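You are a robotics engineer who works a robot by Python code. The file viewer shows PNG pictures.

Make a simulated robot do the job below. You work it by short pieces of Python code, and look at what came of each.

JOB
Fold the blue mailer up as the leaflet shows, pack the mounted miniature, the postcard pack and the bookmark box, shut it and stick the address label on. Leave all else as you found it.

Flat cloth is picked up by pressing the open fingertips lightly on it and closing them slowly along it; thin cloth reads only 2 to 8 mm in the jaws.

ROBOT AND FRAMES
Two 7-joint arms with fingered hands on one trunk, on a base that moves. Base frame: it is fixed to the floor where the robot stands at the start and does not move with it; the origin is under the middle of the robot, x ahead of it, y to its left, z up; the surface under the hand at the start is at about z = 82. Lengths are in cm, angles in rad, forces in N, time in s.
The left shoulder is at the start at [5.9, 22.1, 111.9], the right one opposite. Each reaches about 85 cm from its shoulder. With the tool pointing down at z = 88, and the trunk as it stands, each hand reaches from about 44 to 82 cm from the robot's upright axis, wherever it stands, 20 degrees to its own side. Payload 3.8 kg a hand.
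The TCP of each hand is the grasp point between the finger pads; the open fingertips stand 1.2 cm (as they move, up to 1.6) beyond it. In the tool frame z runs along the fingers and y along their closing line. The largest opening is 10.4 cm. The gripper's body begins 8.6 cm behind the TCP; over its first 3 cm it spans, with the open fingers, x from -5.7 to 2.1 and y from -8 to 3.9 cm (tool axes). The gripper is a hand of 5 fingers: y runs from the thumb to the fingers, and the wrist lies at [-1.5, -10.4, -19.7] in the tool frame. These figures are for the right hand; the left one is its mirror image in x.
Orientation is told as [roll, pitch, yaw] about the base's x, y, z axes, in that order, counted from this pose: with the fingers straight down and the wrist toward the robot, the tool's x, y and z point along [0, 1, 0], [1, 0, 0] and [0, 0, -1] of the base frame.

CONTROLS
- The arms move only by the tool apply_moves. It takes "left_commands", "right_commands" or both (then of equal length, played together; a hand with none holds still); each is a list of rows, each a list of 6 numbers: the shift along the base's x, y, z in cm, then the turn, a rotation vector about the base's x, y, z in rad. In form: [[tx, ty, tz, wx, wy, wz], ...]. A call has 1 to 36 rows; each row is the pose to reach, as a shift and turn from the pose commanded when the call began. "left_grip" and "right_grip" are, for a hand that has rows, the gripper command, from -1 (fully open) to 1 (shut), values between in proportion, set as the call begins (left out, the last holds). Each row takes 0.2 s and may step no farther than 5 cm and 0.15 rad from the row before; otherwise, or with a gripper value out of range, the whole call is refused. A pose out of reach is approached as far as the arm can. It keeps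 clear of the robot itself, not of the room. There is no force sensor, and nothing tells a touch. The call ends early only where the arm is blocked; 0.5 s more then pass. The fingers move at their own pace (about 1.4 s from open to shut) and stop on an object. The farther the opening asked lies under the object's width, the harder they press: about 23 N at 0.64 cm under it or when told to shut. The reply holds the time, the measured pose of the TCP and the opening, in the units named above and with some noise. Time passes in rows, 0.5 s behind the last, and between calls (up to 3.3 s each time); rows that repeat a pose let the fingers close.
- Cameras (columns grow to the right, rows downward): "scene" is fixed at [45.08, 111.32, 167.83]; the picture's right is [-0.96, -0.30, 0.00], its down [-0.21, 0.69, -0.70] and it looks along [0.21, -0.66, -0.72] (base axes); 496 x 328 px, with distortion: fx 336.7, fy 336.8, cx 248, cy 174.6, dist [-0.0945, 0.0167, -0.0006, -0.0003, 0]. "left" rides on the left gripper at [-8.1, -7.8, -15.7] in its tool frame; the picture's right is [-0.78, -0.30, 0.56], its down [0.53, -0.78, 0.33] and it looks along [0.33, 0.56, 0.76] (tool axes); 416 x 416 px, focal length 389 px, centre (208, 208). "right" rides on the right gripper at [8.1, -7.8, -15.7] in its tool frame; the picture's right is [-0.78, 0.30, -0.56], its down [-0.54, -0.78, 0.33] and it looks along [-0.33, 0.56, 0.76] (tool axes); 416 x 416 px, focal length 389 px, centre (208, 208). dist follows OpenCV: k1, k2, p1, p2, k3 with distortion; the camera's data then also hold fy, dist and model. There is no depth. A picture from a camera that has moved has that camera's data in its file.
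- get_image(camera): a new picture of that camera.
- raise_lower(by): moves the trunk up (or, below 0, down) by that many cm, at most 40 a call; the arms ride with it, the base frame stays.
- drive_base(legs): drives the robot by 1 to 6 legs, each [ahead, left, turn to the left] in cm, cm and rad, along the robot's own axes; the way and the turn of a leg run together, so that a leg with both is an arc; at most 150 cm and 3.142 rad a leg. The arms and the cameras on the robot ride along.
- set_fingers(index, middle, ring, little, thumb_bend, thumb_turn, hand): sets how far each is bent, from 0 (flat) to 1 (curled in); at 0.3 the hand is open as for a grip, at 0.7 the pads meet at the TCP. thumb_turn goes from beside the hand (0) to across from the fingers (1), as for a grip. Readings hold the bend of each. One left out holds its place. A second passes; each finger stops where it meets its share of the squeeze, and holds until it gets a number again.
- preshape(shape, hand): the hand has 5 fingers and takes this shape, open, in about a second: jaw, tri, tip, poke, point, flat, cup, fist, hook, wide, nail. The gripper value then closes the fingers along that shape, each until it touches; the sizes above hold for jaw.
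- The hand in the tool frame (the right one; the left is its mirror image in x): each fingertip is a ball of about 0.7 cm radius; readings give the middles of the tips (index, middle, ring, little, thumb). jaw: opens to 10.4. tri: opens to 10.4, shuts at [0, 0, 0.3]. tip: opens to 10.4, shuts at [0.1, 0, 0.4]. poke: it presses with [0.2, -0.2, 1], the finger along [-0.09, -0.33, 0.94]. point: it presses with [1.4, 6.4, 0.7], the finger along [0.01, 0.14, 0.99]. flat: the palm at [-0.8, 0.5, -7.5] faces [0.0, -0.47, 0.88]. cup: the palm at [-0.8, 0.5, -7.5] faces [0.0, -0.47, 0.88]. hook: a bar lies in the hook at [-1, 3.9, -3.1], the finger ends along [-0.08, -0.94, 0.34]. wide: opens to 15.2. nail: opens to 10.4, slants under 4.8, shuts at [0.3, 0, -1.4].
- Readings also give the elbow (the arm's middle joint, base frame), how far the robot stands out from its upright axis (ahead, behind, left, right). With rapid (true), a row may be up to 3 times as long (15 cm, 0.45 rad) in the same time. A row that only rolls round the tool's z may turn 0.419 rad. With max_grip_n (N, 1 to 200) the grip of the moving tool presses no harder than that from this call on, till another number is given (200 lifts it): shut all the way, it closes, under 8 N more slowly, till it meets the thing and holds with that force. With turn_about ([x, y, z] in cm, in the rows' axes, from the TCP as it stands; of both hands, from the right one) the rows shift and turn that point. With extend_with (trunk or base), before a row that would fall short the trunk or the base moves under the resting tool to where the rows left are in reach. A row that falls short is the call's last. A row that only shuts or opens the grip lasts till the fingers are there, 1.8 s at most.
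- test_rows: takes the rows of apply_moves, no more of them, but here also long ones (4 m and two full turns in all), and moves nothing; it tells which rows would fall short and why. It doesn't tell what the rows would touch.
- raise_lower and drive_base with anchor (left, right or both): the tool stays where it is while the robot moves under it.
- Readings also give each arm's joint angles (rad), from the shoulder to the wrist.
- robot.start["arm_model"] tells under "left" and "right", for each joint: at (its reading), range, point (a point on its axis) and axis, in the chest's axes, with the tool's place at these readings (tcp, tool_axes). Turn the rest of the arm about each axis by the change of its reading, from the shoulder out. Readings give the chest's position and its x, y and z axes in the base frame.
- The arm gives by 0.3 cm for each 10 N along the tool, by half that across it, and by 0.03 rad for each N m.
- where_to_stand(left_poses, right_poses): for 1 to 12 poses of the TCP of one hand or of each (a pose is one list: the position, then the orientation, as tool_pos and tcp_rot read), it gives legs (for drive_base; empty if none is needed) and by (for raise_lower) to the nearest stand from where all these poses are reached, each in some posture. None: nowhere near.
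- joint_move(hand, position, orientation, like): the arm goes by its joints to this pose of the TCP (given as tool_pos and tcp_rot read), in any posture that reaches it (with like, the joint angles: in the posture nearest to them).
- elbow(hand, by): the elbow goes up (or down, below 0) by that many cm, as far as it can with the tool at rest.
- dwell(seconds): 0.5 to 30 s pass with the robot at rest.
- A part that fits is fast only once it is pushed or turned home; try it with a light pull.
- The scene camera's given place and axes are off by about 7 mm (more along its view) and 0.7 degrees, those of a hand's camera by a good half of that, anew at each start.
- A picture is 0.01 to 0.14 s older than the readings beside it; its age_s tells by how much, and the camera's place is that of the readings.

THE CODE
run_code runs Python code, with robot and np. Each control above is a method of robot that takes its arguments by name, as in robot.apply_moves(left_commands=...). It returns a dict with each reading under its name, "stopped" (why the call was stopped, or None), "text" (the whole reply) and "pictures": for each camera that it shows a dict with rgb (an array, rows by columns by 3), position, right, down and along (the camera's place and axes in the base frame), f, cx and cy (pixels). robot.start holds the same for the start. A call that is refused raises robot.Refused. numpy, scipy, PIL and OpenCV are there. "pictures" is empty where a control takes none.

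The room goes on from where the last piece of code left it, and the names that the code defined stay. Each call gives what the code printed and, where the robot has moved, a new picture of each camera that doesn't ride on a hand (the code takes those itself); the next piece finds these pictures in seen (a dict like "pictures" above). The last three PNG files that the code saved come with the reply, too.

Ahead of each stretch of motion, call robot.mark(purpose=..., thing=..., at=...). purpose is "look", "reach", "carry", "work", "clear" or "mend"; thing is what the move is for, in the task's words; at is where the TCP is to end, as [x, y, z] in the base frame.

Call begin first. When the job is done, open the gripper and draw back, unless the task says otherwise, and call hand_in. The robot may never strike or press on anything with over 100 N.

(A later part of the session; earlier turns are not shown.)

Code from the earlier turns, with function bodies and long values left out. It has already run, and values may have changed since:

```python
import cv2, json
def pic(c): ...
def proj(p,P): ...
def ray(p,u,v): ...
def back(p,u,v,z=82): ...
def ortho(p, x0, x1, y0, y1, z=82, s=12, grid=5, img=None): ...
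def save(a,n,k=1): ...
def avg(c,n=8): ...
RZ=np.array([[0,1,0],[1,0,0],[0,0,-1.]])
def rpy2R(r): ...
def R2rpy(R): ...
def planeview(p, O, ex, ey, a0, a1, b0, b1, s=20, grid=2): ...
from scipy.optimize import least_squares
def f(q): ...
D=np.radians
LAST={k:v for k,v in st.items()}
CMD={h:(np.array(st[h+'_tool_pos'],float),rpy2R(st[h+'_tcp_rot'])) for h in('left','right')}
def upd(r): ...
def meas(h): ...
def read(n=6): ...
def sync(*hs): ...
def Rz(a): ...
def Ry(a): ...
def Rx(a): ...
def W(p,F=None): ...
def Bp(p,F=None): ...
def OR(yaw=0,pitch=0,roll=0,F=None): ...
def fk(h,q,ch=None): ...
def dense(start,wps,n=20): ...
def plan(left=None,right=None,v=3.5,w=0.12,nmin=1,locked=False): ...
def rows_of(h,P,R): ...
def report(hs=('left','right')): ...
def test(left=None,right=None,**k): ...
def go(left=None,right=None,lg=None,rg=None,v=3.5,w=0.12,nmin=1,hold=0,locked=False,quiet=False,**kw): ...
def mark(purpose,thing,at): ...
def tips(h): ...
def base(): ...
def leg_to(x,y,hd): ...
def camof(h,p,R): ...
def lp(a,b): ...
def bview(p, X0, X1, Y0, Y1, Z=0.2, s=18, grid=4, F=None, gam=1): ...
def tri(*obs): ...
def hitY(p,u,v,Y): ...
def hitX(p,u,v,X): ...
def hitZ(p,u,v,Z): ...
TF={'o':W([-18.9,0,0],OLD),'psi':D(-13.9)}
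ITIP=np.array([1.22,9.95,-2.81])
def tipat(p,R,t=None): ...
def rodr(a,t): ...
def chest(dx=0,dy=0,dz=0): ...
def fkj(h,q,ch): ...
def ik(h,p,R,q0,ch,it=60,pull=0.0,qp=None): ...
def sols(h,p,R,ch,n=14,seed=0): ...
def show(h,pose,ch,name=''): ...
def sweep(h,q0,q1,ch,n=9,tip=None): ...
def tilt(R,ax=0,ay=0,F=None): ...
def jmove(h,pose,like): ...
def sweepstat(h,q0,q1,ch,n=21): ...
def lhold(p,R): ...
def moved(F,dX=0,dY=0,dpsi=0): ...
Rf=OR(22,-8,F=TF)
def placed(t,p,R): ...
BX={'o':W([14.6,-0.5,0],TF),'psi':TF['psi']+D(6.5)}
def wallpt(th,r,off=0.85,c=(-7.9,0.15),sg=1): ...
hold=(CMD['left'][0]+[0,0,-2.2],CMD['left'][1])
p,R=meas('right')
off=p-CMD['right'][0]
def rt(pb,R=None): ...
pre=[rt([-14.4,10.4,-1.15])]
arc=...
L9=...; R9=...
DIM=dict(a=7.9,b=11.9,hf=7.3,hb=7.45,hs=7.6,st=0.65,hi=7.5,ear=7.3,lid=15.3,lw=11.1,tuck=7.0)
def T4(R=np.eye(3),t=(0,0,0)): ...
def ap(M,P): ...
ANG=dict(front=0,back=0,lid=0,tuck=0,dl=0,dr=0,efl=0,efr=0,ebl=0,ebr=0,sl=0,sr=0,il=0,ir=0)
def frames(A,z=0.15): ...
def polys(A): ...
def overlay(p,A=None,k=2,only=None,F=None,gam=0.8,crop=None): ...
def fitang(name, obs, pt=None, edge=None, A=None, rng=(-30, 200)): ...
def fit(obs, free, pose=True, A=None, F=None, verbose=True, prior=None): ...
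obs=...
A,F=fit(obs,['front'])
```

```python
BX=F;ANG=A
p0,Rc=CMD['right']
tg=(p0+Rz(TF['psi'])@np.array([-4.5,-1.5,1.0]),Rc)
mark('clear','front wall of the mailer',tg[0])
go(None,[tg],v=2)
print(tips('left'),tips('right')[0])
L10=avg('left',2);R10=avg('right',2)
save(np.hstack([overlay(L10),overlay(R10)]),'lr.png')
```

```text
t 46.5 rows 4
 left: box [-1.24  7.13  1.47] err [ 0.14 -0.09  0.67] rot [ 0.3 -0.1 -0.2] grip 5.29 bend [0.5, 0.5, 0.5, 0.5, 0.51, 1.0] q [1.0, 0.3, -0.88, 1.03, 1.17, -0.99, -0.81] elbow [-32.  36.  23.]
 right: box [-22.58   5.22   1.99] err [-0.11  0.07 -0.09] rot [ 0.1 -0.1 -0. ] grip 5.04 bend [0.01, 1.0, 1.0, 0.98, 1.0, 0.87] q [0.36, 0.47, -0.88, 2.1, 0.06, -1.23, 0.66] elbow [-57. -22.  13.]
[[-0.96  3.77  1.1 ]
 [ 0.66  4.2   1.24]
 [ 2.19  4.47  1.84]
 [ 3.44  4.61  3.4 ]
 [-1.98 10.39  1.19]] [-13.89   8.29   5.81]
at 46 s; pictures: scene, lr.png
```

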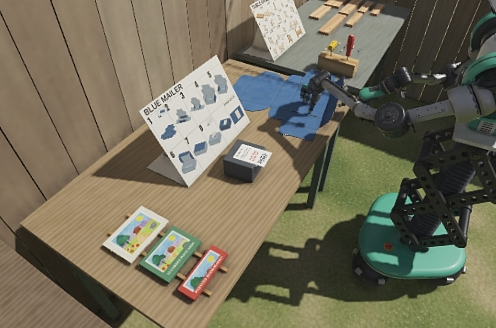

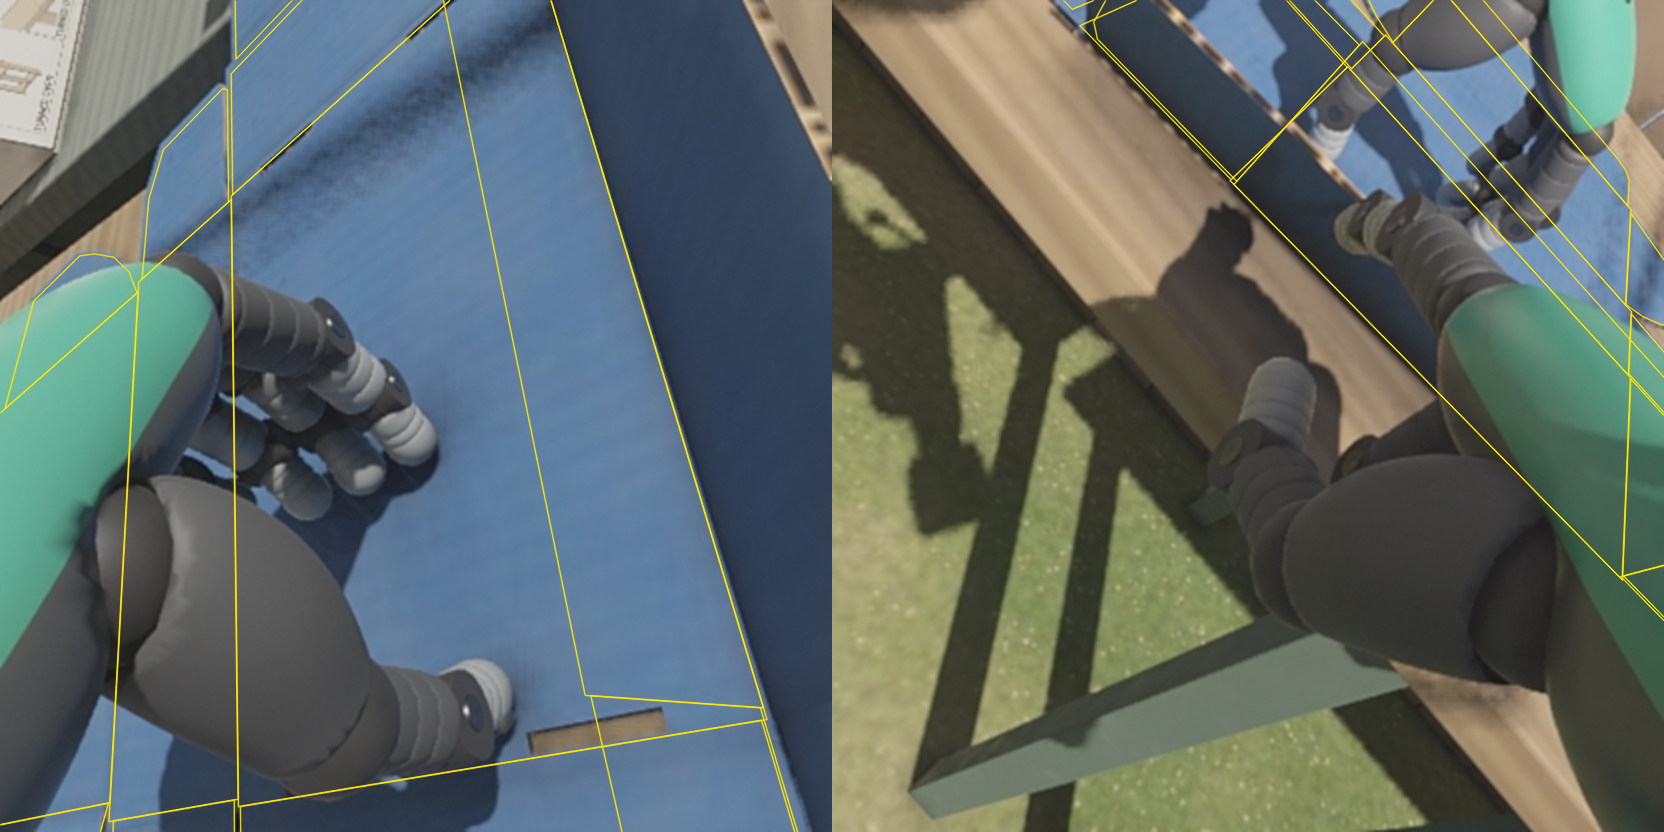

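```python
obs=[(L10,376,0,'front',[-7.3,-10,0],[-7.3,10,0]),(L10,415,77,'front',[-7.3,-10,0],[-7.3,10,0]),
(R10,(1175-832)/2,12/2,'front',[-7.3,-10,0],[-7.3,10,0]),(R10,(1355-832)/2,192/2,'front',[-7.3,-10,0],[-7.3,10,0])]
A,_=fit(obs,['front'],pose=False)
A2,_=fit(obs[:2],['front'],pose=False);A3,_=fit(obs[2:],['front'],pose=False)
S=avg('scene',6)
save(np.hstack([R10['rgb'][50:170,200:320],cv2.resize(S['rgb'][60:150,260:350],(120,120))]),'z.png',6)
```

```text
pose TF [17.19 -0.67  0.  ] 9.9 {'front': np.float64(48.6)} res [-1.1 -2.6  1.3  4.4]
pose TF [17.19 -0.67  0.  ] 9.9 {'front': np.float64(48.0)} res [ 0.6 -0.5]
pose TF [17.19 -0.67  0.  ] 9.9 {'front': np.float64(50.1)} res [-1.6  1.5]
at 46 s; pictures: z.png
```

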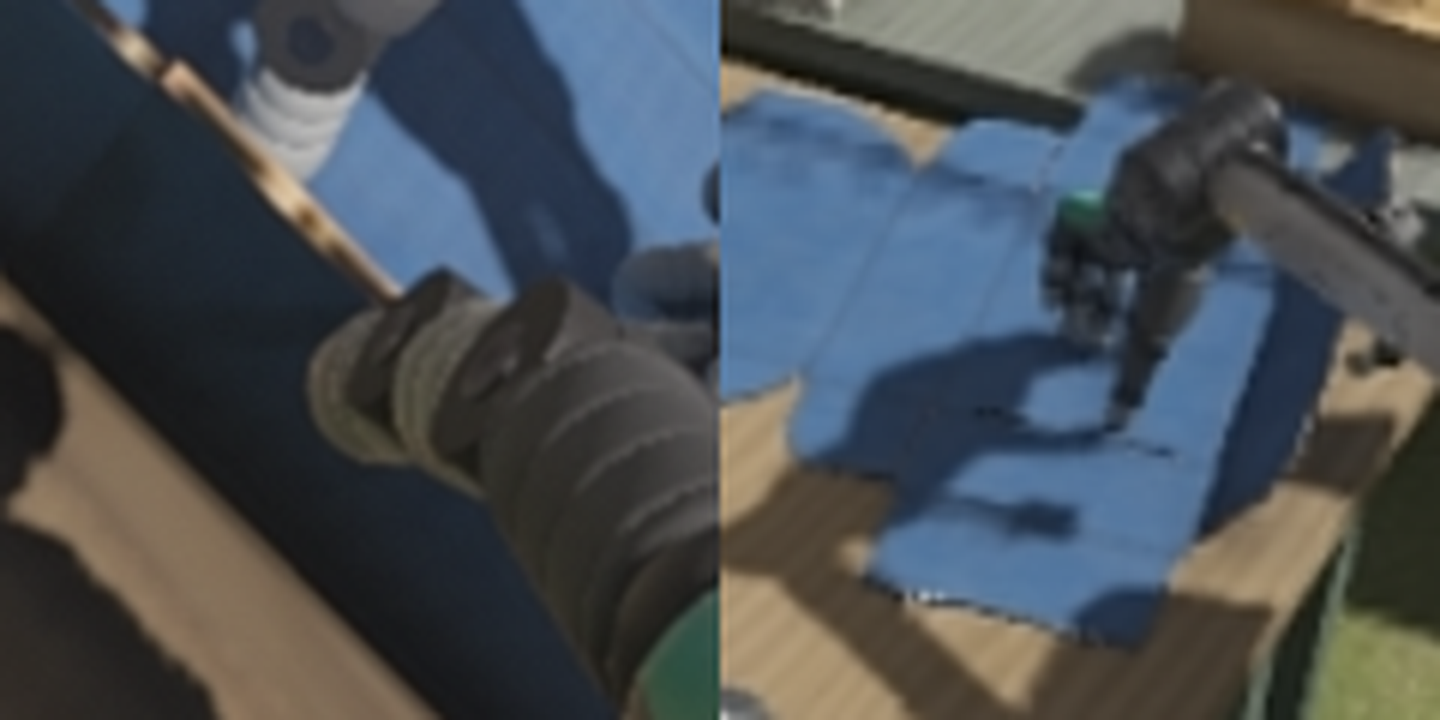

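```python
p0,Rc=CMD['right']
tg=(p0+Rz(TF['psi'])@np.array([-3.0,-2,0.5]),Rc)
mark('clear','front wall of the mailer',tg[0])
go(None,[tg],v=2)
print(tips('right')[0])
L11=avg('left',2);R11=avg('right',2)
ANG['front']=49
save(np.hstack([overlay(L11,only=['front','efl','base']),overlay(R11,only=['front','efl','base'])]),'lr.png')
```

```text
t 47.4 rows 2
 left: box [-1.23  7.14  1.45] err [ 0.15 -0.08  0.65] rot [ 0.3 -0.1 -0.2] grip 5.28 bend [0.5, 0.5, 0.5, 0.5, 0.5, 1.0] q [1.0, 0.3, -0.88, 1.03, 1.17, -0.99, -0.82] elbow [-32.  36.  23.]
 right: box [-25.7    3.97   2.6 ] err [0.07 0.28 0.02] rot [ 0.2 -0.1  0. ] grip 5.13 bend [0.0, 1.0, 1.0, 0.98, 1.0, 0.87] q [0.28, 0.56, -0.87, 2.23, 0.04, -1.25, 0.69] elbow [-60. -25.  13.]
[-16.97   7.13   6.45]
at 47 s; pictures: scene, lr.png
```

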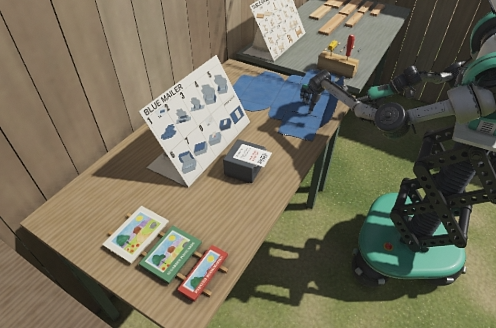

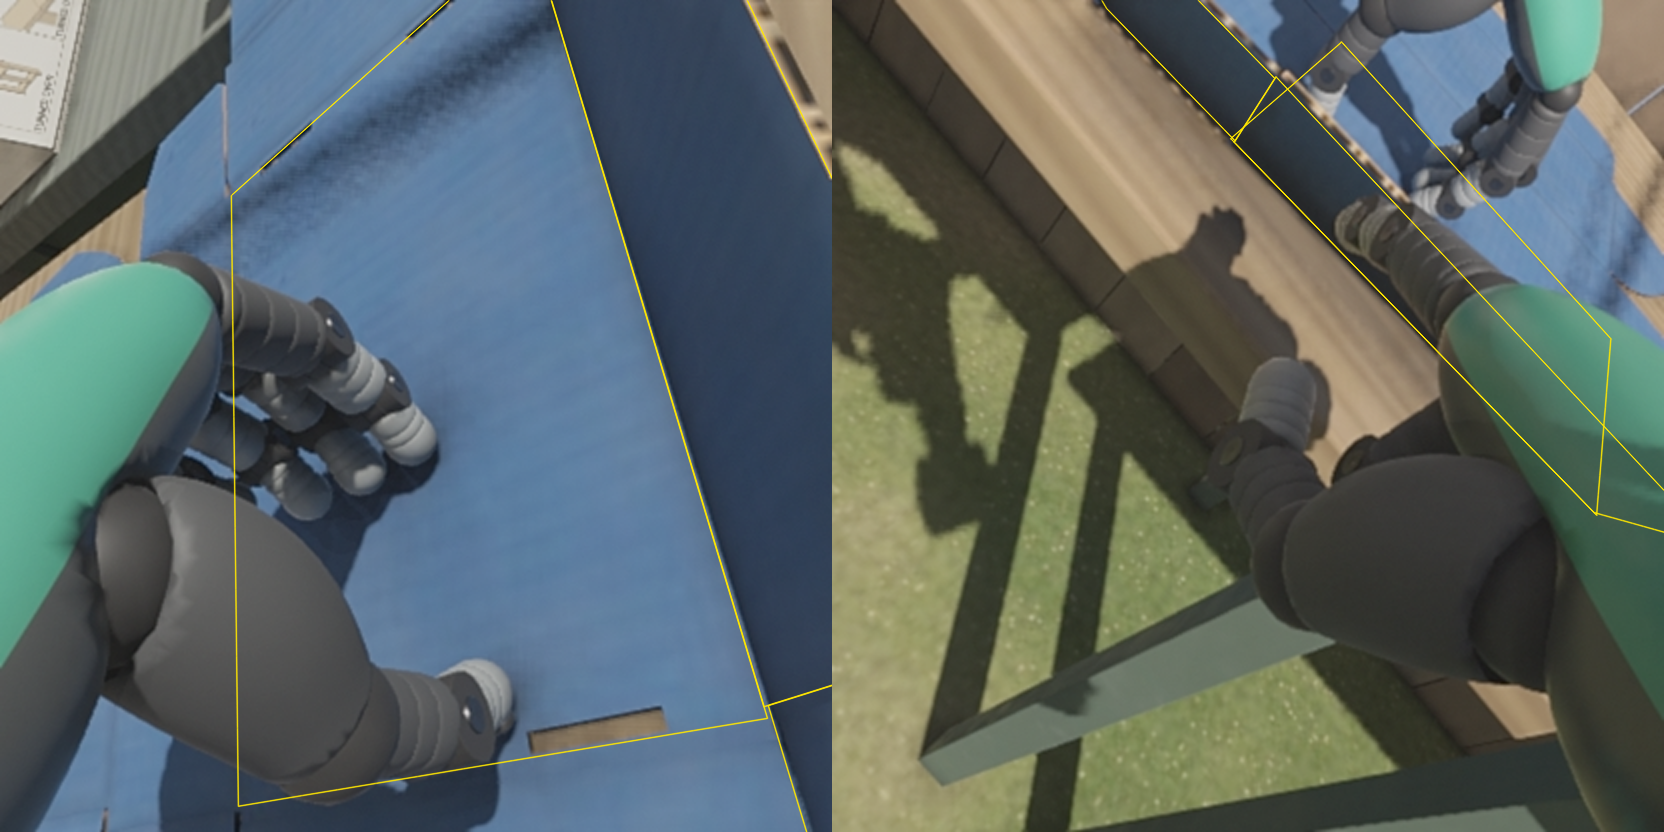

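```python
Rf=OR(14,-8)
def wp(th,r,y,off=1.0,R=None):
    c=wallpt(th,r,off);return tipat(W([c[0],y,c[1]]),Rf if R is None else R)
Lw=[(CMD['left'][0]+[0,0,-0.4],CMD['left'][1])]
Rw=[wp(38,6.9,6.5),wp(52,6.3,6.5),wp(70,6.3,6.5),wp(85,6.3,6.5),wp(98,6.3,6.5)]
if test(Lw,Rw):
    mark('work','front wall of the mailer',Rw[-1][0])
    go(Lw,Rw[:2],v=1.5)
    go(None,Rw[2:],v=1.0)
    print(tips('left')[[0,4]],tips('right')[0],Bp(CMD['right'][0]+CMD['right'][1]@ITIP).round(2))
    L12=avg('left',2);R12=avg('right',2)
    ANG['front']=98
    save(np.hstack([overlay(L12,only=['front','efl','base']),overlay(R12,only=['front','efl','base'])]),'lr.png')
```

```text
5 rows: every row is in reach
left fingertips at the last pose, as now bent (base frame): [[54.0, -17.1, 82.1], [55.7, -16.8, 82.4], [57.2, -16.7, 82.9], [58.5, -16.6, 84.5], [53.5, -10.4, 82.2]]
right fingertips at the last pose, as now bent (base frame): [[47.1, -14.1, 88.3], [36.9, -18.1, 90.1], [36.8, -19.7, 90.5], [37.1, -20.8, 90.8], [40.6, -14.6, 87.5]]
t 48.9 rows 6
 left: box [-1.31  7.06  1.37] err [ 0.07 -0.16  0.97] rot [ 0.5 -0.3 -0.3] grip 5.32 bend [0.5, 0.5, 0.5, 0.5, 0.49, 1.0] q [1.0, 0.3, -0.89, 1.02, 1.17, -0.99, -0.81] elbow [-32.  36.  23.]
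 right: box [-21.64   3.27   0.4 ] err [-0.19  0.24  0.07] rot [-0.  -0.1  0.2] grip 5.13 bend [0.0, 1.0, 1.0, 0.98, 1.0, 0.87] q [0.35, 0.52, -0.85, 2.05, 0.14, -1.13, 0.61] elbow [-57. -24.  14.]
t 50.8 rows 7
 left: box [-1.32  7.12  1.43] err [ 0.06 -0.1   1.03] rot [ 0.5 -0.3 -0.3] grip 5.26 bend [0.5, 0.5, 0.5, 0.5, 0.5, 1.0] q [1.0, 0.3, -0.89, 1.02, 1.17, -0.99, -0.81] elbow [-32.  36.  23.]
 right: box [-17.03   3.12   2.4 ] err [-0.13  0.1   0.04] rot [-0.   0.1  0.5] grip 5.07 bend [0.0, 1.0, 1.0, 0.98, 1.0, 0.87] q [0.48, 0.45, -0.83, 1.93, 0.23, -1.15, 0.54] elbow [-54. -23.  14.]
[[-1.02  3.87  1.02]
 [-2.06 10.39  1.13]] [-8.41  6.51  6.07] [-8.01  6.5   6.53]
at 51 s; pictures: scene, lr.png
```

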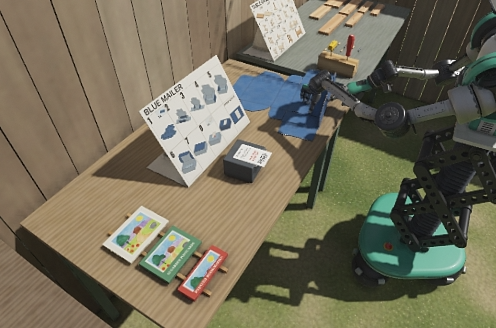

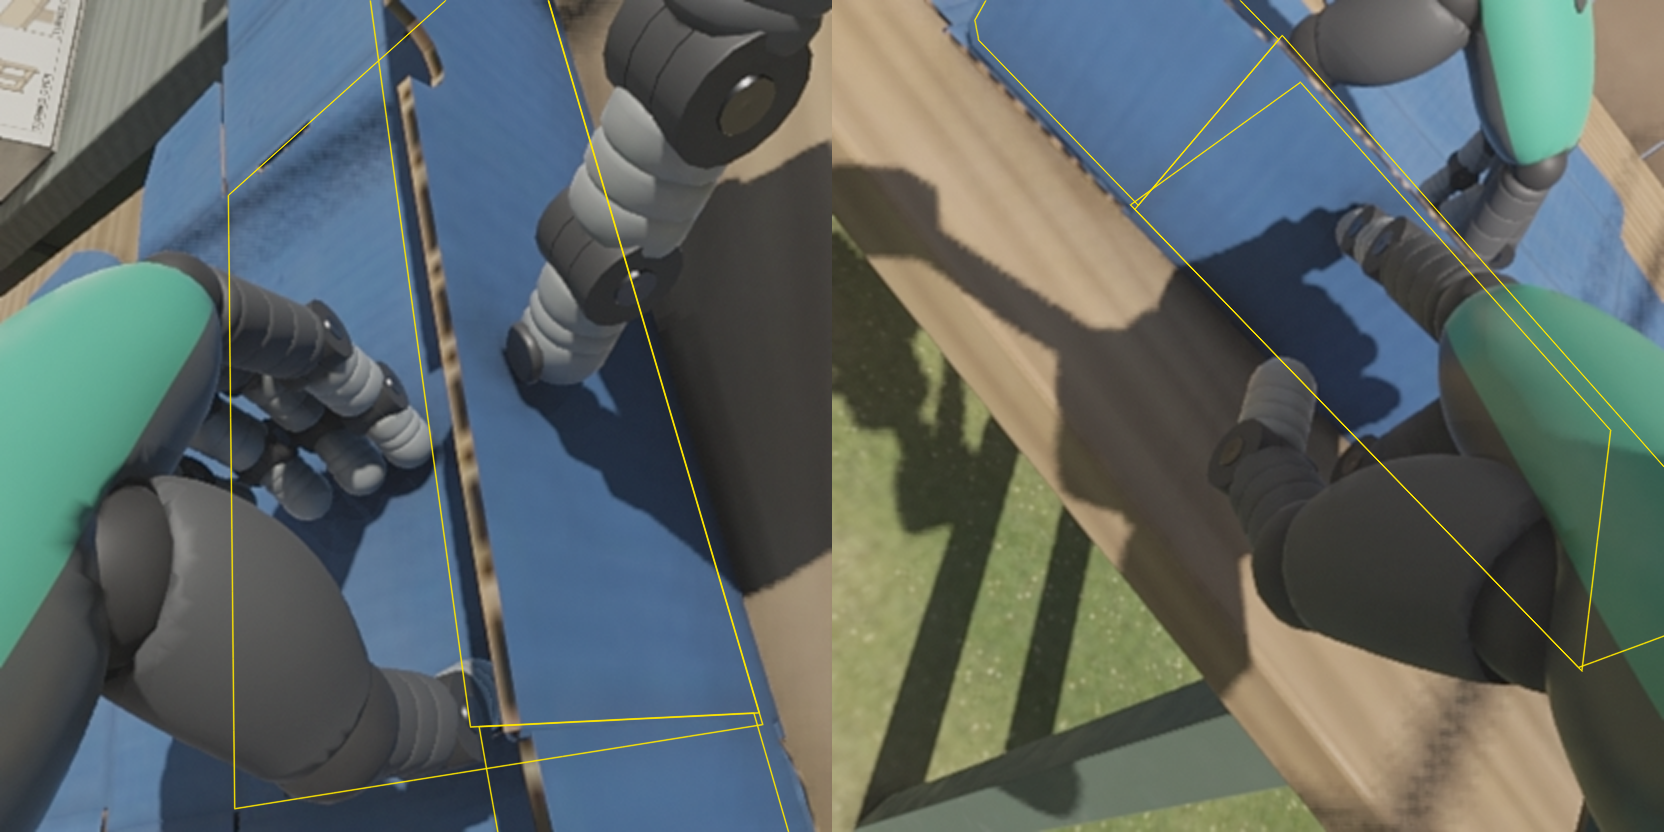

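```python
Rw=[wp(108,6.4,6.5),wp(120,6.4,6.5)]
mark('work','front wall of the mailer',Rw[-1][0])
go(None,Rw,v=1.0)
print(tips('left')[[0,4]],tips('right')[0],Bp(CMD['right'][0]+CMD['right'][1]@ITIP).round(2))
L13=avg('left',2);R13=avg('right',2)
tg=tipat(W([-13.5,5.5,7]),Rf)
mark('clear','front wall of the mailer',tg[0])
go(None,[tg],v=2.5)
L14=avg('left',2);R14=avg('right',2)
ANG['front']=116;a=overlay(L13,only=['front','efl','base'],k=1.5);b=overlay(R13,only=['front','efl','base'],k=1.5)
ANG['front']=75;c=overlay(L14,only=['front','efl','base'],k=1.5);d=overlay(R14,only=['front','efl','base'],k=1.5)
save(np.vstack([np.hstack([a,b]),np.hstack([c,d])]),'lr.png')
```

```text
t 52.1 rows 4
 left: box [-1.3   7.17  1.46] err [ 0.08 -0.05  1.06] rot [ 0.1 -0.2 -0.4] grip 5.18 bend [0.5, 0.5, 0.5, 0.5, 0.5, 1.0] q [1.0, 0.3, -0.88, 1.03, 1.17, -0.99, -0.82] elbow [-32.  36.  23.]
 right: box [-14.54   3.2    2.19] err [-0.09  0.17  0.16] rot [ 0.  -0.4  0.7] grip 4.99 bend [0.01, 1.0, 1.0, 0.98, 1.0, 0.87] q [0.54, 0.42, -0.84, 1.84, 0.26, -1.11, 0.52] elbow [-52. -22.  15.]
[[-1.04  3.81  0.96]
 [-2.04 10.44  1.13]] [-6.03  6.46  5.82] [-5.57  6.5   6.19]
t 54.3 rows 5
 left: box [-1.28  7.11  1.43] err [ 0.09 -0.11  1.03] rot [ 0.4 -0.2 -0.4] grip 5.28 bend [0.5, 0.5, 0.5, 0.5, 0.5, 1.0] q [1.0, 0.3, -0.89, 1.02, 1.17, -0.99, -0.81] elbow [-32.  36.  23.]
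 right: box [-22.56   2.18   2.78] err [-0.17  0.15 -0.05] rot [-0.   0.   0.1] grip 5.09 bend [0.0, 1.0, 1.0, 0.98, 1.0, 0.87] q [0.36, 0.57, -0.82, 2.14, 0.18, -1.18, 0.61] elbow [-58. -25.  14.]
at 54 s; pictures: scene, lr.png
```

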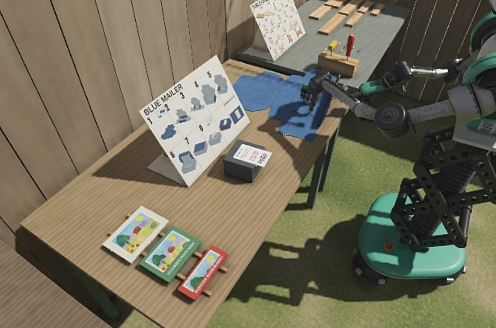

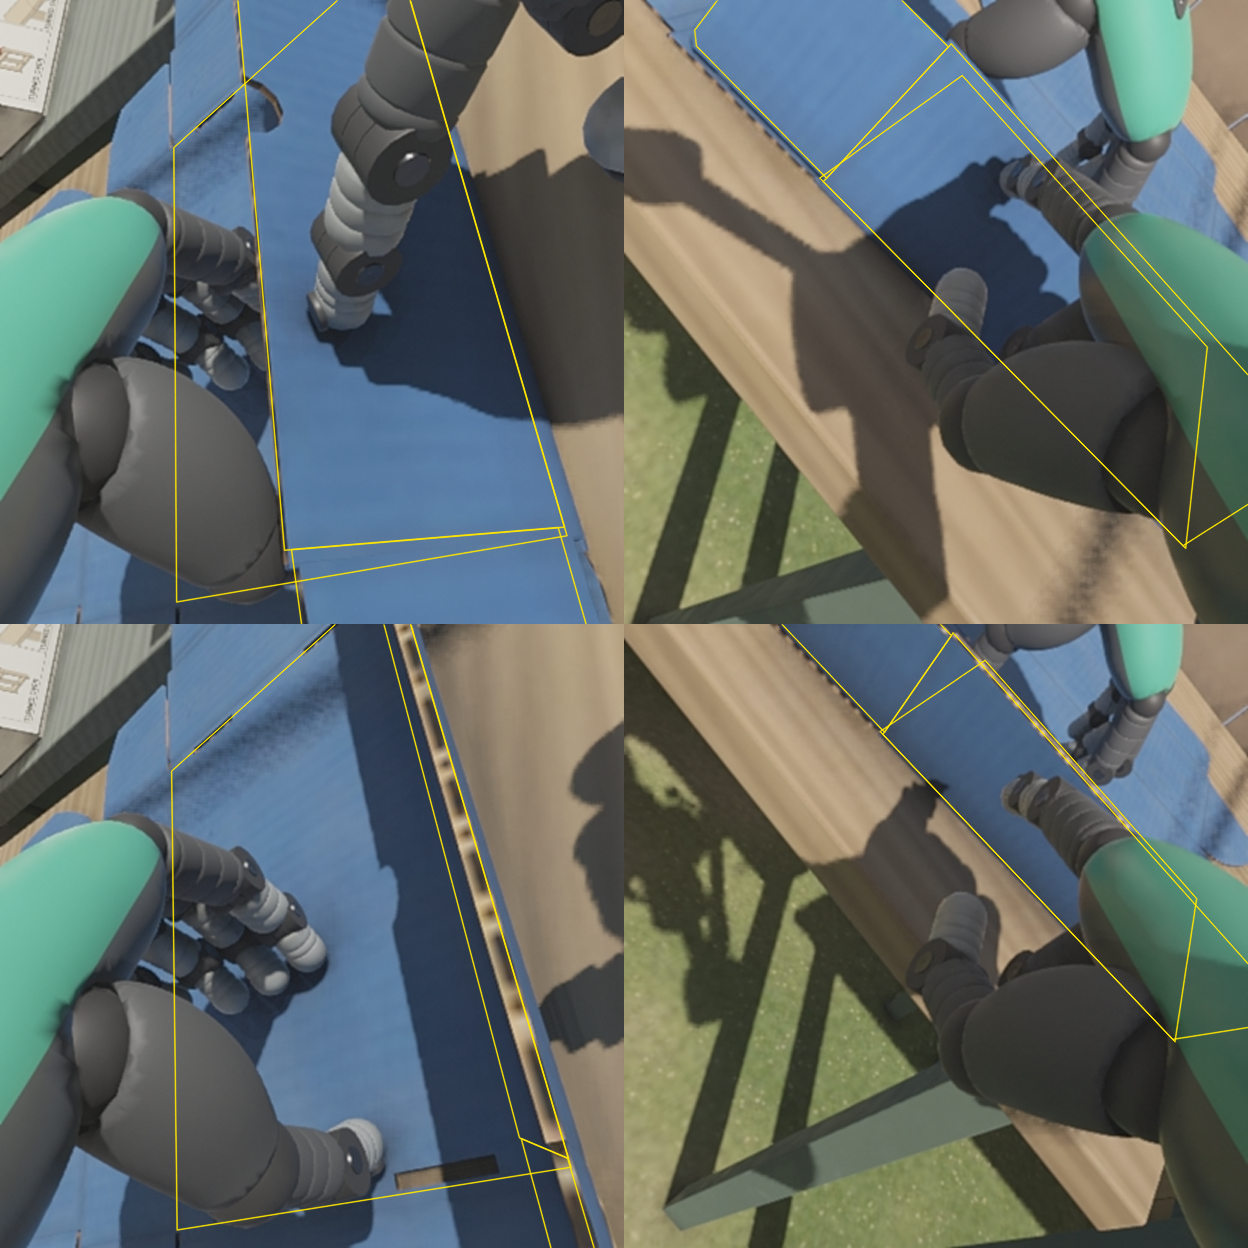

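```python
obs=[(L14,403/1.5,(630-624)/1.5,'front',[-7.3,-10,0],[-7.3,10,0]),(L14,553/1.5,(1138-624)/1.5,'front',[-7.3,-10,0],[-7.3,10,0])]
ANG,_=fit(obs,['front'],pose=False)
p0,Rc=CMD['left']
mark('reach','base panel of the mailer',W([4,2,1.3]))
go([(p0+[0,0,2.8],Rc)],v=3,quiet=True)
t=W([-38,9,0],TF)
r=upd(robot.drive_base(legs=[leg_to(t[0],t[1],TF['psi'])],anchor='both'));print(r['stopped'],LAST['time_s'],Bp([*base()[:2],82],TF).round(1),LAST['stands out']);sync();report()
RH=tilt(OR(-82,0),1.3,-2)
hold=lhold(W([4.3,2.5,0.1]),RH)
Rf=OR(14,-6)
Rw=[wp(62,6.6,3.5),wp(80,6.3,3.5),wp(100,6.3,3.5),wp(120,6.3,3.5,R=OR(14,-2)),wp(132,6.3,3.5,R=OR(14,1)),wp(144,6.3,3.5,R=OR(14,4))]
test([(hold[0]+[0,0,2.5],RH),hold],Rw)
```

```text
pose TF [17.19 -0.67  0.  ] 9.9 {'front': np.float64(71.7)} res [ 1.3 -0.8]
None 58.3 [-38.1   8.7  -0.2] [58.9, 37.2, 38.0, 53.3]
 left: box [-1.23  7.04  3.28] err [0. 0. 0.] rot [0. 0. 0.] grip 5.21 bend [0.5, 0.5, 0.5, 0.5, 0.5, 1.0] q [0.87, 0.36, -0.99, 1.52, 0.92, -1.04, -0.35] elbow [-23.  45.  20.]
 right: box [-22.37   1.97   2.88] err [0. 0. 0.] rot [0. 0. 0.] grip 5.09 bend [0.0, 1.0, 1.0, 0.98, 1.0, 0.87] q [-0.02, 1.02, -0.67, 2.49, 0.13, -1.01, 0.79] elbow [-56. -27.  22.]
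5 rows: every row is in reach
left fingertips at the last pose, as now bent (base frame): [[59.3, -22.2, 82.1], [61.0, -22.0, 82.2], [62.6, -22.0, 82.5], [64.1, -22.2, 84.0], [59.4, -15.4, 82.3]]
right fingertips at the last pose, as now bent (base frame): [[51.4, -17.3, 86.4], [41.9, -21.2, 90.4], [41.9, -22.8, 90.9], [42.2, -23.9, 91.2], [44.9, -17.8, 87.1]]
at 58 s; pictures: scene
```

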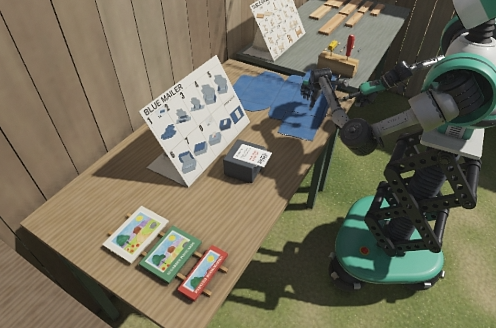

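```python
Rw[-1]=wp(142,6.3,3.5,R=OR(14,4))
mark('reach','base panel of the mailer',hold[0])
go([(hold[0]+[0,0,2.5],RH),hold],[wp(60,7.2,3.5)],v=2,quiet=True)
mark('work','front wall of the mailer',Rw[-1][0])
go(None,Rw[1:],v=1.4)
print(tips('left')[[0,4]],tips('right')[0],Bp(CMD['right'][0]+CMD['right'][1]@ITIP).round(2))
L13=avg('left',2);R13=avg('right',2)
back_=[wp(115,6.3,3.5,R=OR(14,-2)),wp(88,6.5,3.5,off=1.4,R=OR(20,0)),tipat(W([-11.5,1,9]),OR(30,4))]
mark('clear','front wall of the mailer',back_[-1][0])
go(None,back_,v=2.5)
L14=avg('left',2);R14=avg('right',2)
ANG['front']=138;a=overlay(L13,only=['front','efl','base'],k=1.5);b=overlay(R13,only=['front','efl','base'],k=1.5)
ANG['front']=88;c=overlay(L14,only=['front','efl','base'],k=1.5);d=overlay(R14,only=['front','efl','base'],k=1.5)
save(np.vstack([np.hstack([a,b]),np.hstack([c,d])]),'lr.png')
```

```text
t 62.1 rows 7
 left: box [4.63 2.64 1.41] err [-0.01  0.19  0.95] rot [-1.1 -0.3 -0.1] grip 5.28 bend [0.49, 0.5, 0.5, 0.5, 0.5, 1.0] q [1.08, 0.02, -0.93, 0.79, 1.17, -1.03, -0.8] elbow [-21.  34.  24.]
 right: box [-13.27   0.09   2.79] err [-0.19  0.22  0.08] rot [ 0.2 -0.5  0.4] grip 5.15 bend [0.0, 1.0, 1.0, 0.98, 1.0, 0.87] q [0.42, 0.79, -0.72, 2.14, 0.55, -1.25, 0.5] elbow [-47. -24.  19.]
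[[ 4.49 -0.8   1.  ]
 [ 4.21  6.07  1.11]] [-3.99  3.59  4.7 ] [-3.55  3.5   4.82]
t 64.5 rows 6
 left: box [4.82 2.33 1.35] err [ 0.19 -0.12  0.89] rot [-1.2 -0.2 -0.1] grip 5.25 bend [0.5, 0.5, 0.5, 0.5, 0.5, 1.0] q [1.08, 0.02, -0.93, 0.8, 1.17, -1.03, -0.8] elbow [-21.  34.  24.]
 right: box [-19.56  -4.92   6.8 ] err [ 0.09  0.2  -0.09] rot [-0.  -0.1  0.2] grip 5.08 bend [0.0, 1.0, 1.0, 0.98, 1.0, 0.87] q [0.3, 1.22, -0.56, 2.34, 0.98, -1.03, 0.24] elbow [-53. -31.  28.]
at 65 s; pictures: scene, lr.png
```

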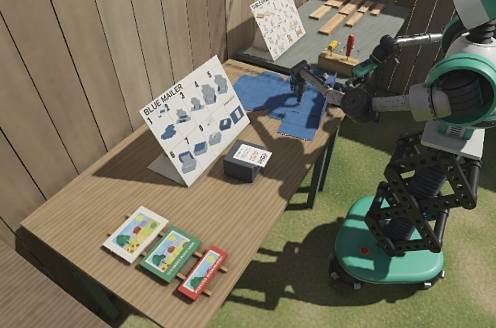

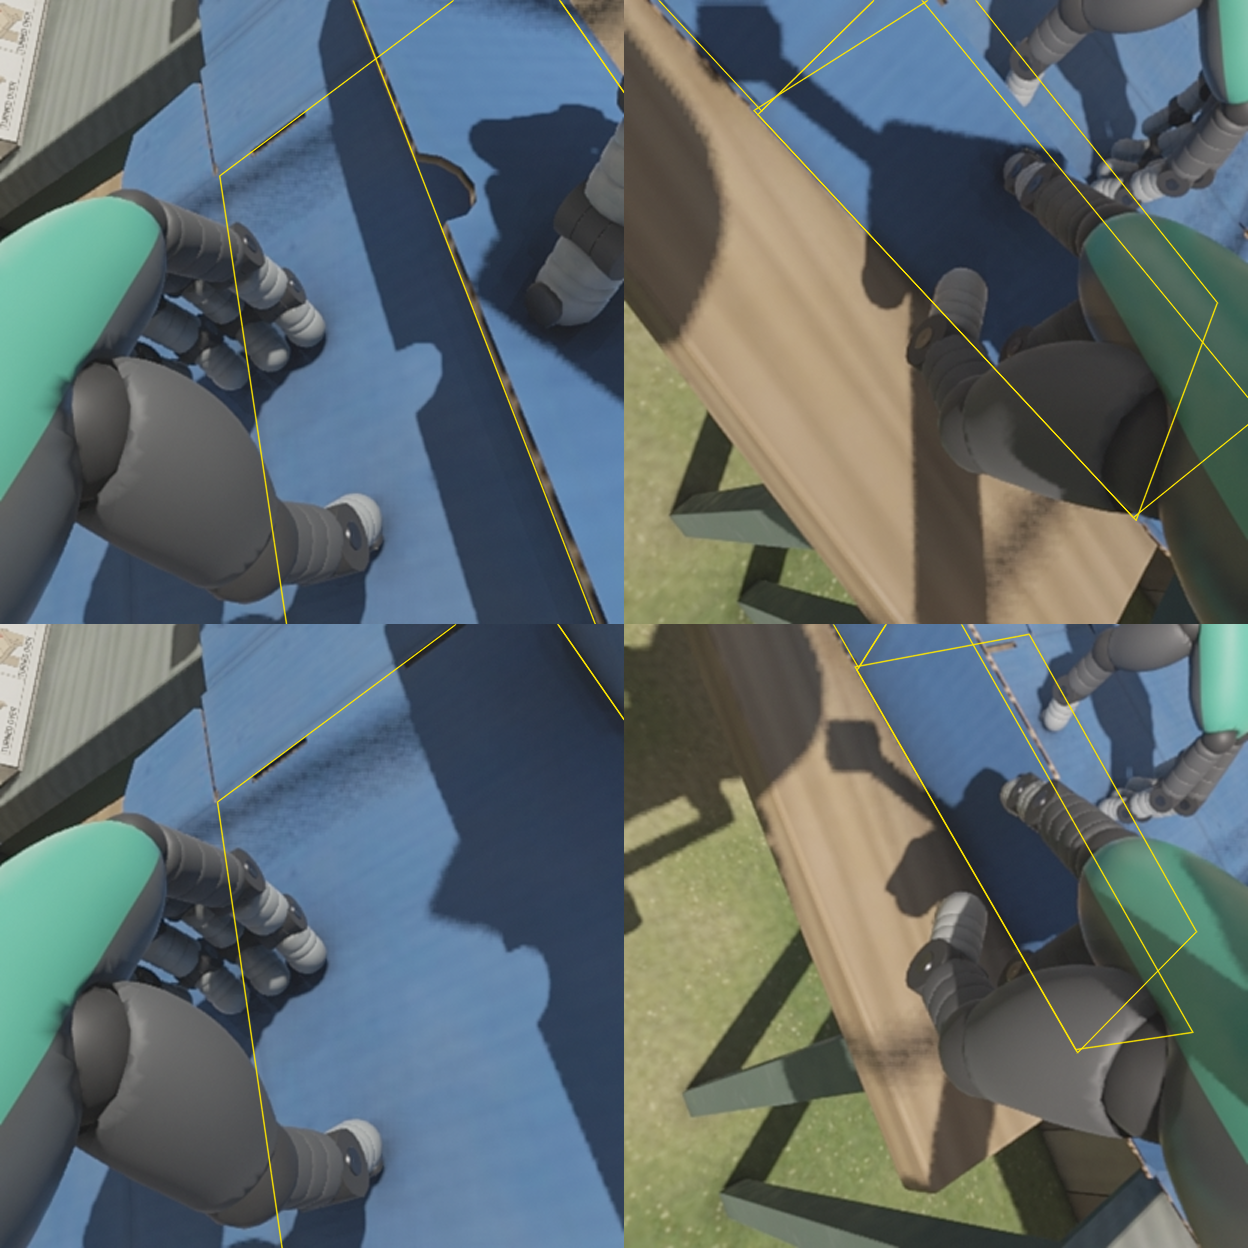

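```python
obs=[(R14,(975-624)/1.5,(626-624)/1.5,'front',[-7.3,-10,0],[-7.3,10,0]),(R14,(1057-624)/1.5,(778-624)/1.5,'front',[-7.3,-10,0],[-7.3,10,0])]
ANG,_=fit(obs,['front'],pose=False)
p0,Rc=CMD['left']
Lw=[(p0+[0,0,4],Rc),(W([1,1.5,10.5]),OR(-50,0)),(W([-7.5,-0.5,10.2]),OR(-4,0)),(W([-7.85,-0.5,7]),OR(0,0)),(W([-7.85,-0.5,2.7]),OR(0,0))]
Rw=[tipat(W([5,-8,16],TF),OR(40,0,F=TF)),tipat(W([11,-13,21],TF),OR(35,-10,F=TF))]
if test(Lw,Rw):
    mark('reach','front wall of the mailer',Lw[-1][0])
    go(Lw,Rw,v=3)
    L15=avg('left',2)
    save(overlay(L15,k=2),'l.png')
```

```text
pose TF [17.19 -0.67  0.  ] 9.9 {'front': np.float64(93.2)} res [ 1.1 -1. ]
16 rows: every row is in reach
left fingertips at the last pose, as now bent (base frame): [[50.3, -21.7, 84.4], [50.4, -20.0, 84.4], [50.6, -18.4, 84.7], [50.9, -17.0, 86.1], [43.6, -20.7, 84.5]]
right fingertips at the last pose, as now bent (base frame): [[45.7, -31.6, 102.7], [36.5, -37.5, 104.1], [36.6, -39.0, 104.6], [37.1, -40.1, 104.9], [39.4, -33.3, 101.7]]
t 69.1 rows 17
 left: box [-7.93 -0.3   2.7 ] err [-0.08  0.2  -0.  ] rot [-0.1 -0.2 -0. ] grip 5.24 bend [0.5, 0.5, 0.5, 0.5, 0.5, 1.0] q [0.89, -0.01, -1.24, 1.46, 0.12, -1.62, 1.37] elbow [-25.  34.  19.]
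 right: box [-16.1  -15.94  16.55] err [0.02 0.21 0.05] rot [0.  0.2 0.2] grip 5.08 bend [0.0, 1.0, 1.0, 0.98, 1.0, 0.87] q [0.41, 1.84, -0.59, 2.24, 1.77, -0.4, -0.18] elbow [-58. -32.  45.]
at 69 s; pictures: scene, l.png
```

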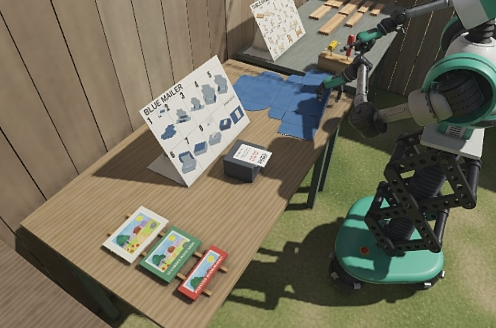

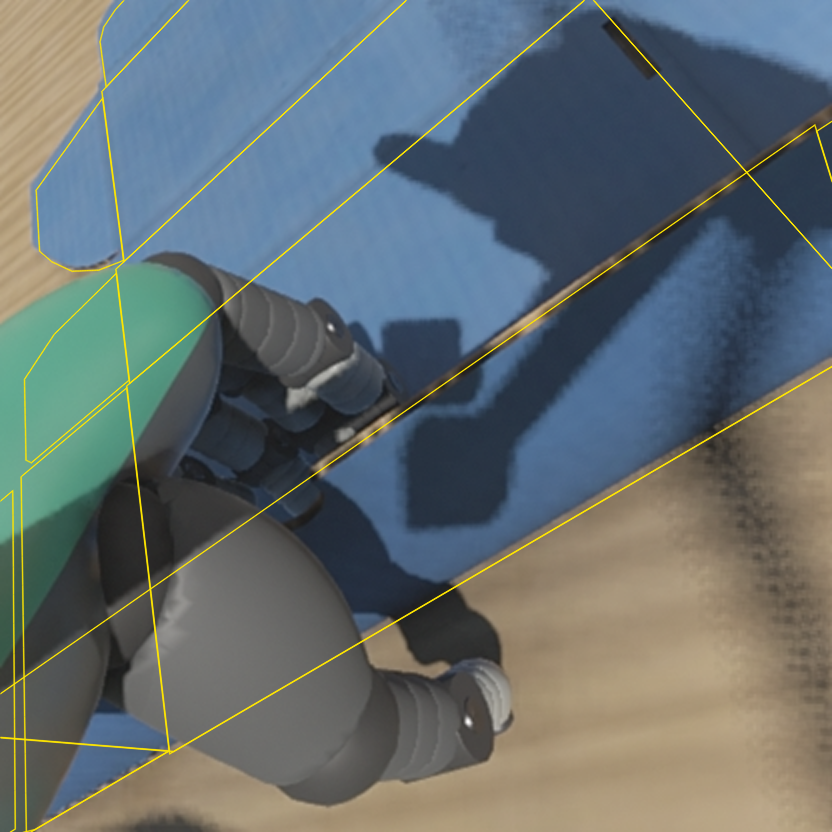

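```python
mark('work','front wall of the mailer',CMD['left'][0])
go([CMD['left']],lg=1.0,quiet=True)
print(LAST['left_grip_width'],tips('left'))
mark('reach','back wall of the mailer',CMD['right'][0])
r=upd(robot.preshape(shape='flat',hand='right'));print(LAST['right_bend'],LAST['right_fingertips']);report()
R15=avg('right',2);L15=avg('left',2)
save(np.hstack([overlay(L15,k=2),overlay(R15,k=2)]),'lr.png')
```

```text
0.01 [[-7.35 -0.9   2.3 ]
 [-7.32  0.71  2.28]
 [-7.09  2.38  2.64]
 [-7.4   4.02  3.89]
 [-8.92 -0.3   2.4 ]]
[0.0, 0.03, 0.09, 0.12, 0.34, 0.28] [[1.19, 9.58, -2.36], [-1.06, 10.33, -1.59], [-3.23, 8.79, -1.52], [-5.56, 6.98, -2.84], [4.21, 5.43, -4.61]]
 left: box [-7.93 -0.32  2.68] err [-0.08  0.18 -0.02] rot [-0.2 -0.3 -0.1] grip 0.01 bend [0.7, 0.71, 0.71, 0.72, 0.71, 1.0] q [0.89, -0.01, -1.24, 1.46, 0.12, -1.62, 1.36] elbow [-25.  34.  19.]
 right: box [-16.08 -15.94  16.54] err [0.04 0.21 0.04] rot [0.1 0.2 0.2] grip 0.01 bend [0.0, 0.03, 0.09, 0.12, 0.34, 0.28] q [0.41, 1.84, -0.59, 2.24, 1.77, -0.4, -0.18] elbow [-58. -32.  45.]
at 72 s; pictures: scene, lr.png
```

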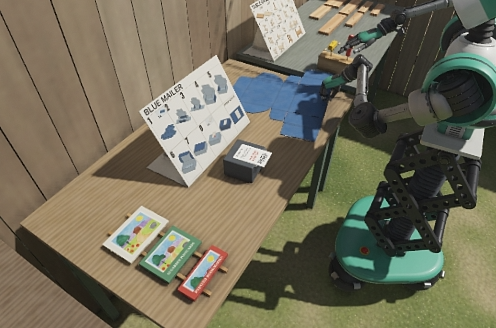

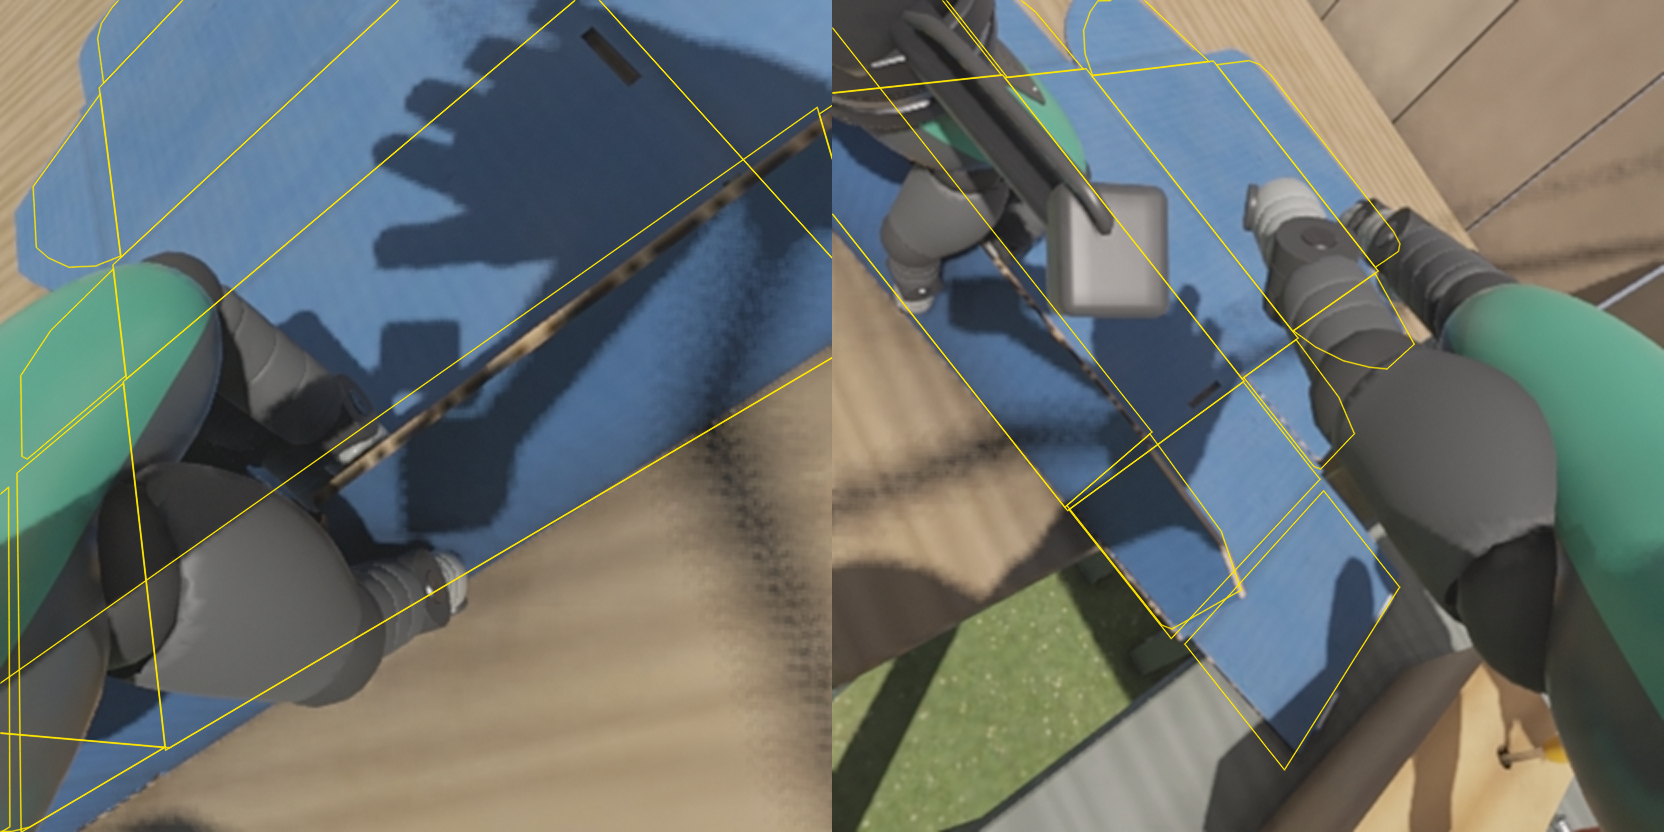

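```python
FLAT=np.array([[1.19,9.58,-2.36,.8],[1.2,7.8,-3.8,.9],[1.2,5.9,-5.2,1.05],[1.2,4.1,-6.7,1.1],[1.2,2.4,-8.2,1.5],
[-1.06,10.33,-1.59,.8],[-1.06,6.4,-4.8,1.05],[-1,2.6,-8.2,1.6],[-3.23,8.79,-1.52,.8],[-3.1,5.7,-5,1.05],[-3,2.2,-8.4,1.5],[-5.56,6.98,-2.84,.8],[-4.8,1.5,-8.6,1.3],
[4.21,5.43,-4.61,.85],[4.0,3.0,-6,1.0],[3.2,0.5,-7.5,1.7],[2,-2.5,-9.8,1.9],[-1.5,-0.8,-10.4,2.3],[0.8,-1.2,-10.8,1.8],[-3.8,-1.2,-10.8,1.8],[-1.5,-5.3,-13.5,3.5],[-1.5,-8,-16.5,4.2],[-1.5,-10.4,-19.7,5.2],[8.1,-8.3,-16.4,2.4],[4.5,-7,-15.5,1.2]])
def FO(psi,s,rho=0,F=None,h='right'):
    F=F or BX;sg=1 if h=='right' else -1
    return Rz(F['psi']+D(psi))@Ry(D(s))@Rx(D(sg*rho))@Ry(D(-36))@RZ
def sph(pose,M,h='right'):
    m=M[:,:3]*([1,1,1] if h=='right' else [-1,1,1]);return pose[0]+m@pose[1].T,M[:,3]
def boxd(P,lo,hi): return np.linalg.norm(np.maximum(0,np.maximum(np.array(lo)-P,P-np.array(hi))),axis=-1)
def obst(Pw,r):
    P=(Pw-TF['o'])@Rz(TF['psi'])
    d={'block':boxd(P,[7.5,-39,0],[28,-29.6,6]),'driver':boxd(P,[13,-35.5,0],[17,-31.5,21]),'hammer':boxd(P,[20.5,-39,0],[26,-30.3,16]),'stand':boxd(P,[11,45,0],[28,58,8.5]),
       'leaflet':np.where((P[:,1]>28.3-r)&(P[:,1]<70.5+r),(31.3-P[:,0])*0.872+P[:,2]*0.49,99)}
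    return {k:round(float((v-r).min()),1) for k,v in d.items()}
def polyd(P,poly):
    # signed distance of points to a flat polygon (+ = inner face side), unsigned outside its outline
    c=poly[0];n=np.cross(poly[1]-c,poly[2]-c);n/=np.linalg.norm(n);e1=(poly[1]-c)/np.linalg.norm(poly[1]-c);e2=np.cross(n,e1)
    q=np.stack([(P-c)@e1,(P-c)@e2],1);pp=np.stack([(poly-c)@e1,(poly-c)@e2],1).astype('f4')
    o=np.array([max(0,-cv2.pointPolygonTest(pp,(float(a),float(b)),True)) for a,b in q]);return (P-c)@n,o
def boxclear(Pw,r,A,F=None,names=None):
    F=F or BX;P=(Pw-F['o'])@Rz(F['psi']);out={}
    for k,poly in polys(A).items():
        if names and k not in names: continue
        h_,o=polyd(P,poly);d=np.hypot(h_,o)-r-0.14;out[k]=(round(float(d.min()),1),int(d.argmin()))
    return out
B2={'o':W([10,13.5,0],TF),'psi':TF['psi']+D(-25)}
TH=FLAT[13,:3]
def backpose(th,r,y,psi,s,rho,F):
    R=FO(psi,s,rho,F);t=D(th);d=np.array([np.cos(t),0,np.sin(t)]);n=np.array([np.sin(t),0,-np.cos(t)])
    pb=np.array([7.9,y,0.15])+r*d+1.0*n;pose=placed(TH,W(pb,F),R)
    Pw,rr=sph(pose,FLAT);P=(Pw-F['o'])@Rz(F['psi']);m=np.abs(P[:,1])<11.2
    g=((P-[7.9,0,0.15])@n-rr-0.14)
    sh=-g[m].min();pose=(pose[0]+Rz(F['psi'])@n*sh,R)
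    return pose,int(np.where(m)[0][g[m].argmin()]),(g+sh)
ch=chest();q=np.array([1.0,0.5,-0.8,0.9,1.2,-1.2,0.0])
BP=[(22,8.5,-6,72,6,-14),(35,9,-6,76,3,-18),(50,9.5,-6,82,3,-16),(70,9.5,-6,88,5,-8),(90,9.5,-6,92,8,0),(110,9.5,-6,90,12,0),(132,9.3,-6,86,16,0)]
for b in BP:
    pose,ci,g=backpose(*b,B2);Pw,rr=sph(pose,FLAT);A=dict(ANG,back=b[0])
    q,e,mg,ps=ik('right',*pose,q,ch,pull=0.3)
    fa=np.linspace(ps[5],ps[3],6)
    o=obst(np.vstack([Pw,fa]),np.r_[rr,np.full(6,4.5)])
    print(b[0],'contact',ci,'low',round((Pw[:,2]-82.15-rr).min(),1),boxclear(np.vstack([Pw,fa]),np.r_[rr,np.full(6,4.5)],A,B2,['ebr','dr','efr']),{k:v for k,v in o.items() if v<8},'ik',round(e,1),round(mg,2),q.round(1),'wrist',Bp(ps[5],TF).round(0))
```

```text
22 contact 4 low -1.1 {'ebr': (0.3, 16), 'efr': (13.0, 23), 'dr': (-1.2, 17)} {'block': 6.5} ik 0.0 0.7 [ 0.5  0.3 -0.3  1.   1.5 -0.6 -1.5] wrist [ 12. -18.   7.]
35 contact 4 low 1.5 {'ebr': (1.1, 16), 'efr': (13.9, 23), 'dr': (-1.0, 18)} {'block': 6.2, 'driver': 7.8} ik 0.0 0.67 [ 0.5  0.3 -0.2  1.1  1.5 -0.7 -1.7] wrist [ 13. -19.   9.]
50 contact 4 low 4.8 {'ebr': (1.3, 15), 'efr': (14.2, 23), 'dr': (-0.7, 18)} {'block': 7.1, 'driver': 7.4} ik 0.0 0.7 [ 0.6  0.3 -0.3  1.2  1.5 -0.9 -1.6] wrist [ 13. -19.  12.]
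70 contact 13 low 7.1 {'ebr': (1.4, 15), 'efr': (14.0, 23), 'dr': (-0.1, 15)} {'driver': 7.9} ik 0.0 0.75 [ 0.6  0.3 -0.3  1.2  1.5 -1.  -1.4] wrist [ 13. -18.  14.]
90 contact 13 low 7.7 {'ebr': (1.6, 15), 'efr': (13.5, 23), 'dr': (0.4, 15)} {} ik 0.0 0.8 [ 0.6  0.4 -0.4  1.3  1.5 -1.  -1.2] wrist [ 13. -17.  16.]
110 contact 13 low 7.2 {'ebr': (1.5, 15), 'efr': (10.9, 23), 'dr': (0.3, 15)} {} ik 0.0 0.9 [ 0.5  0.5 -0.4  1.5  1.4 -1.  -1. ] wrist [  9. -15.  17.]
132 contact 13 low 5.2 {'ebr': (1.5, 15), 'efr': (7.7, 23), 'dr': (0.3, 15)} {} ik 0.0 0.8 [ 0.4  0.6 -0.5  1.7  1.3 -0.9 -0.8] wrist [  5. -13.  16.]
at 72 s; pictures: none, as the robot has not moved
```

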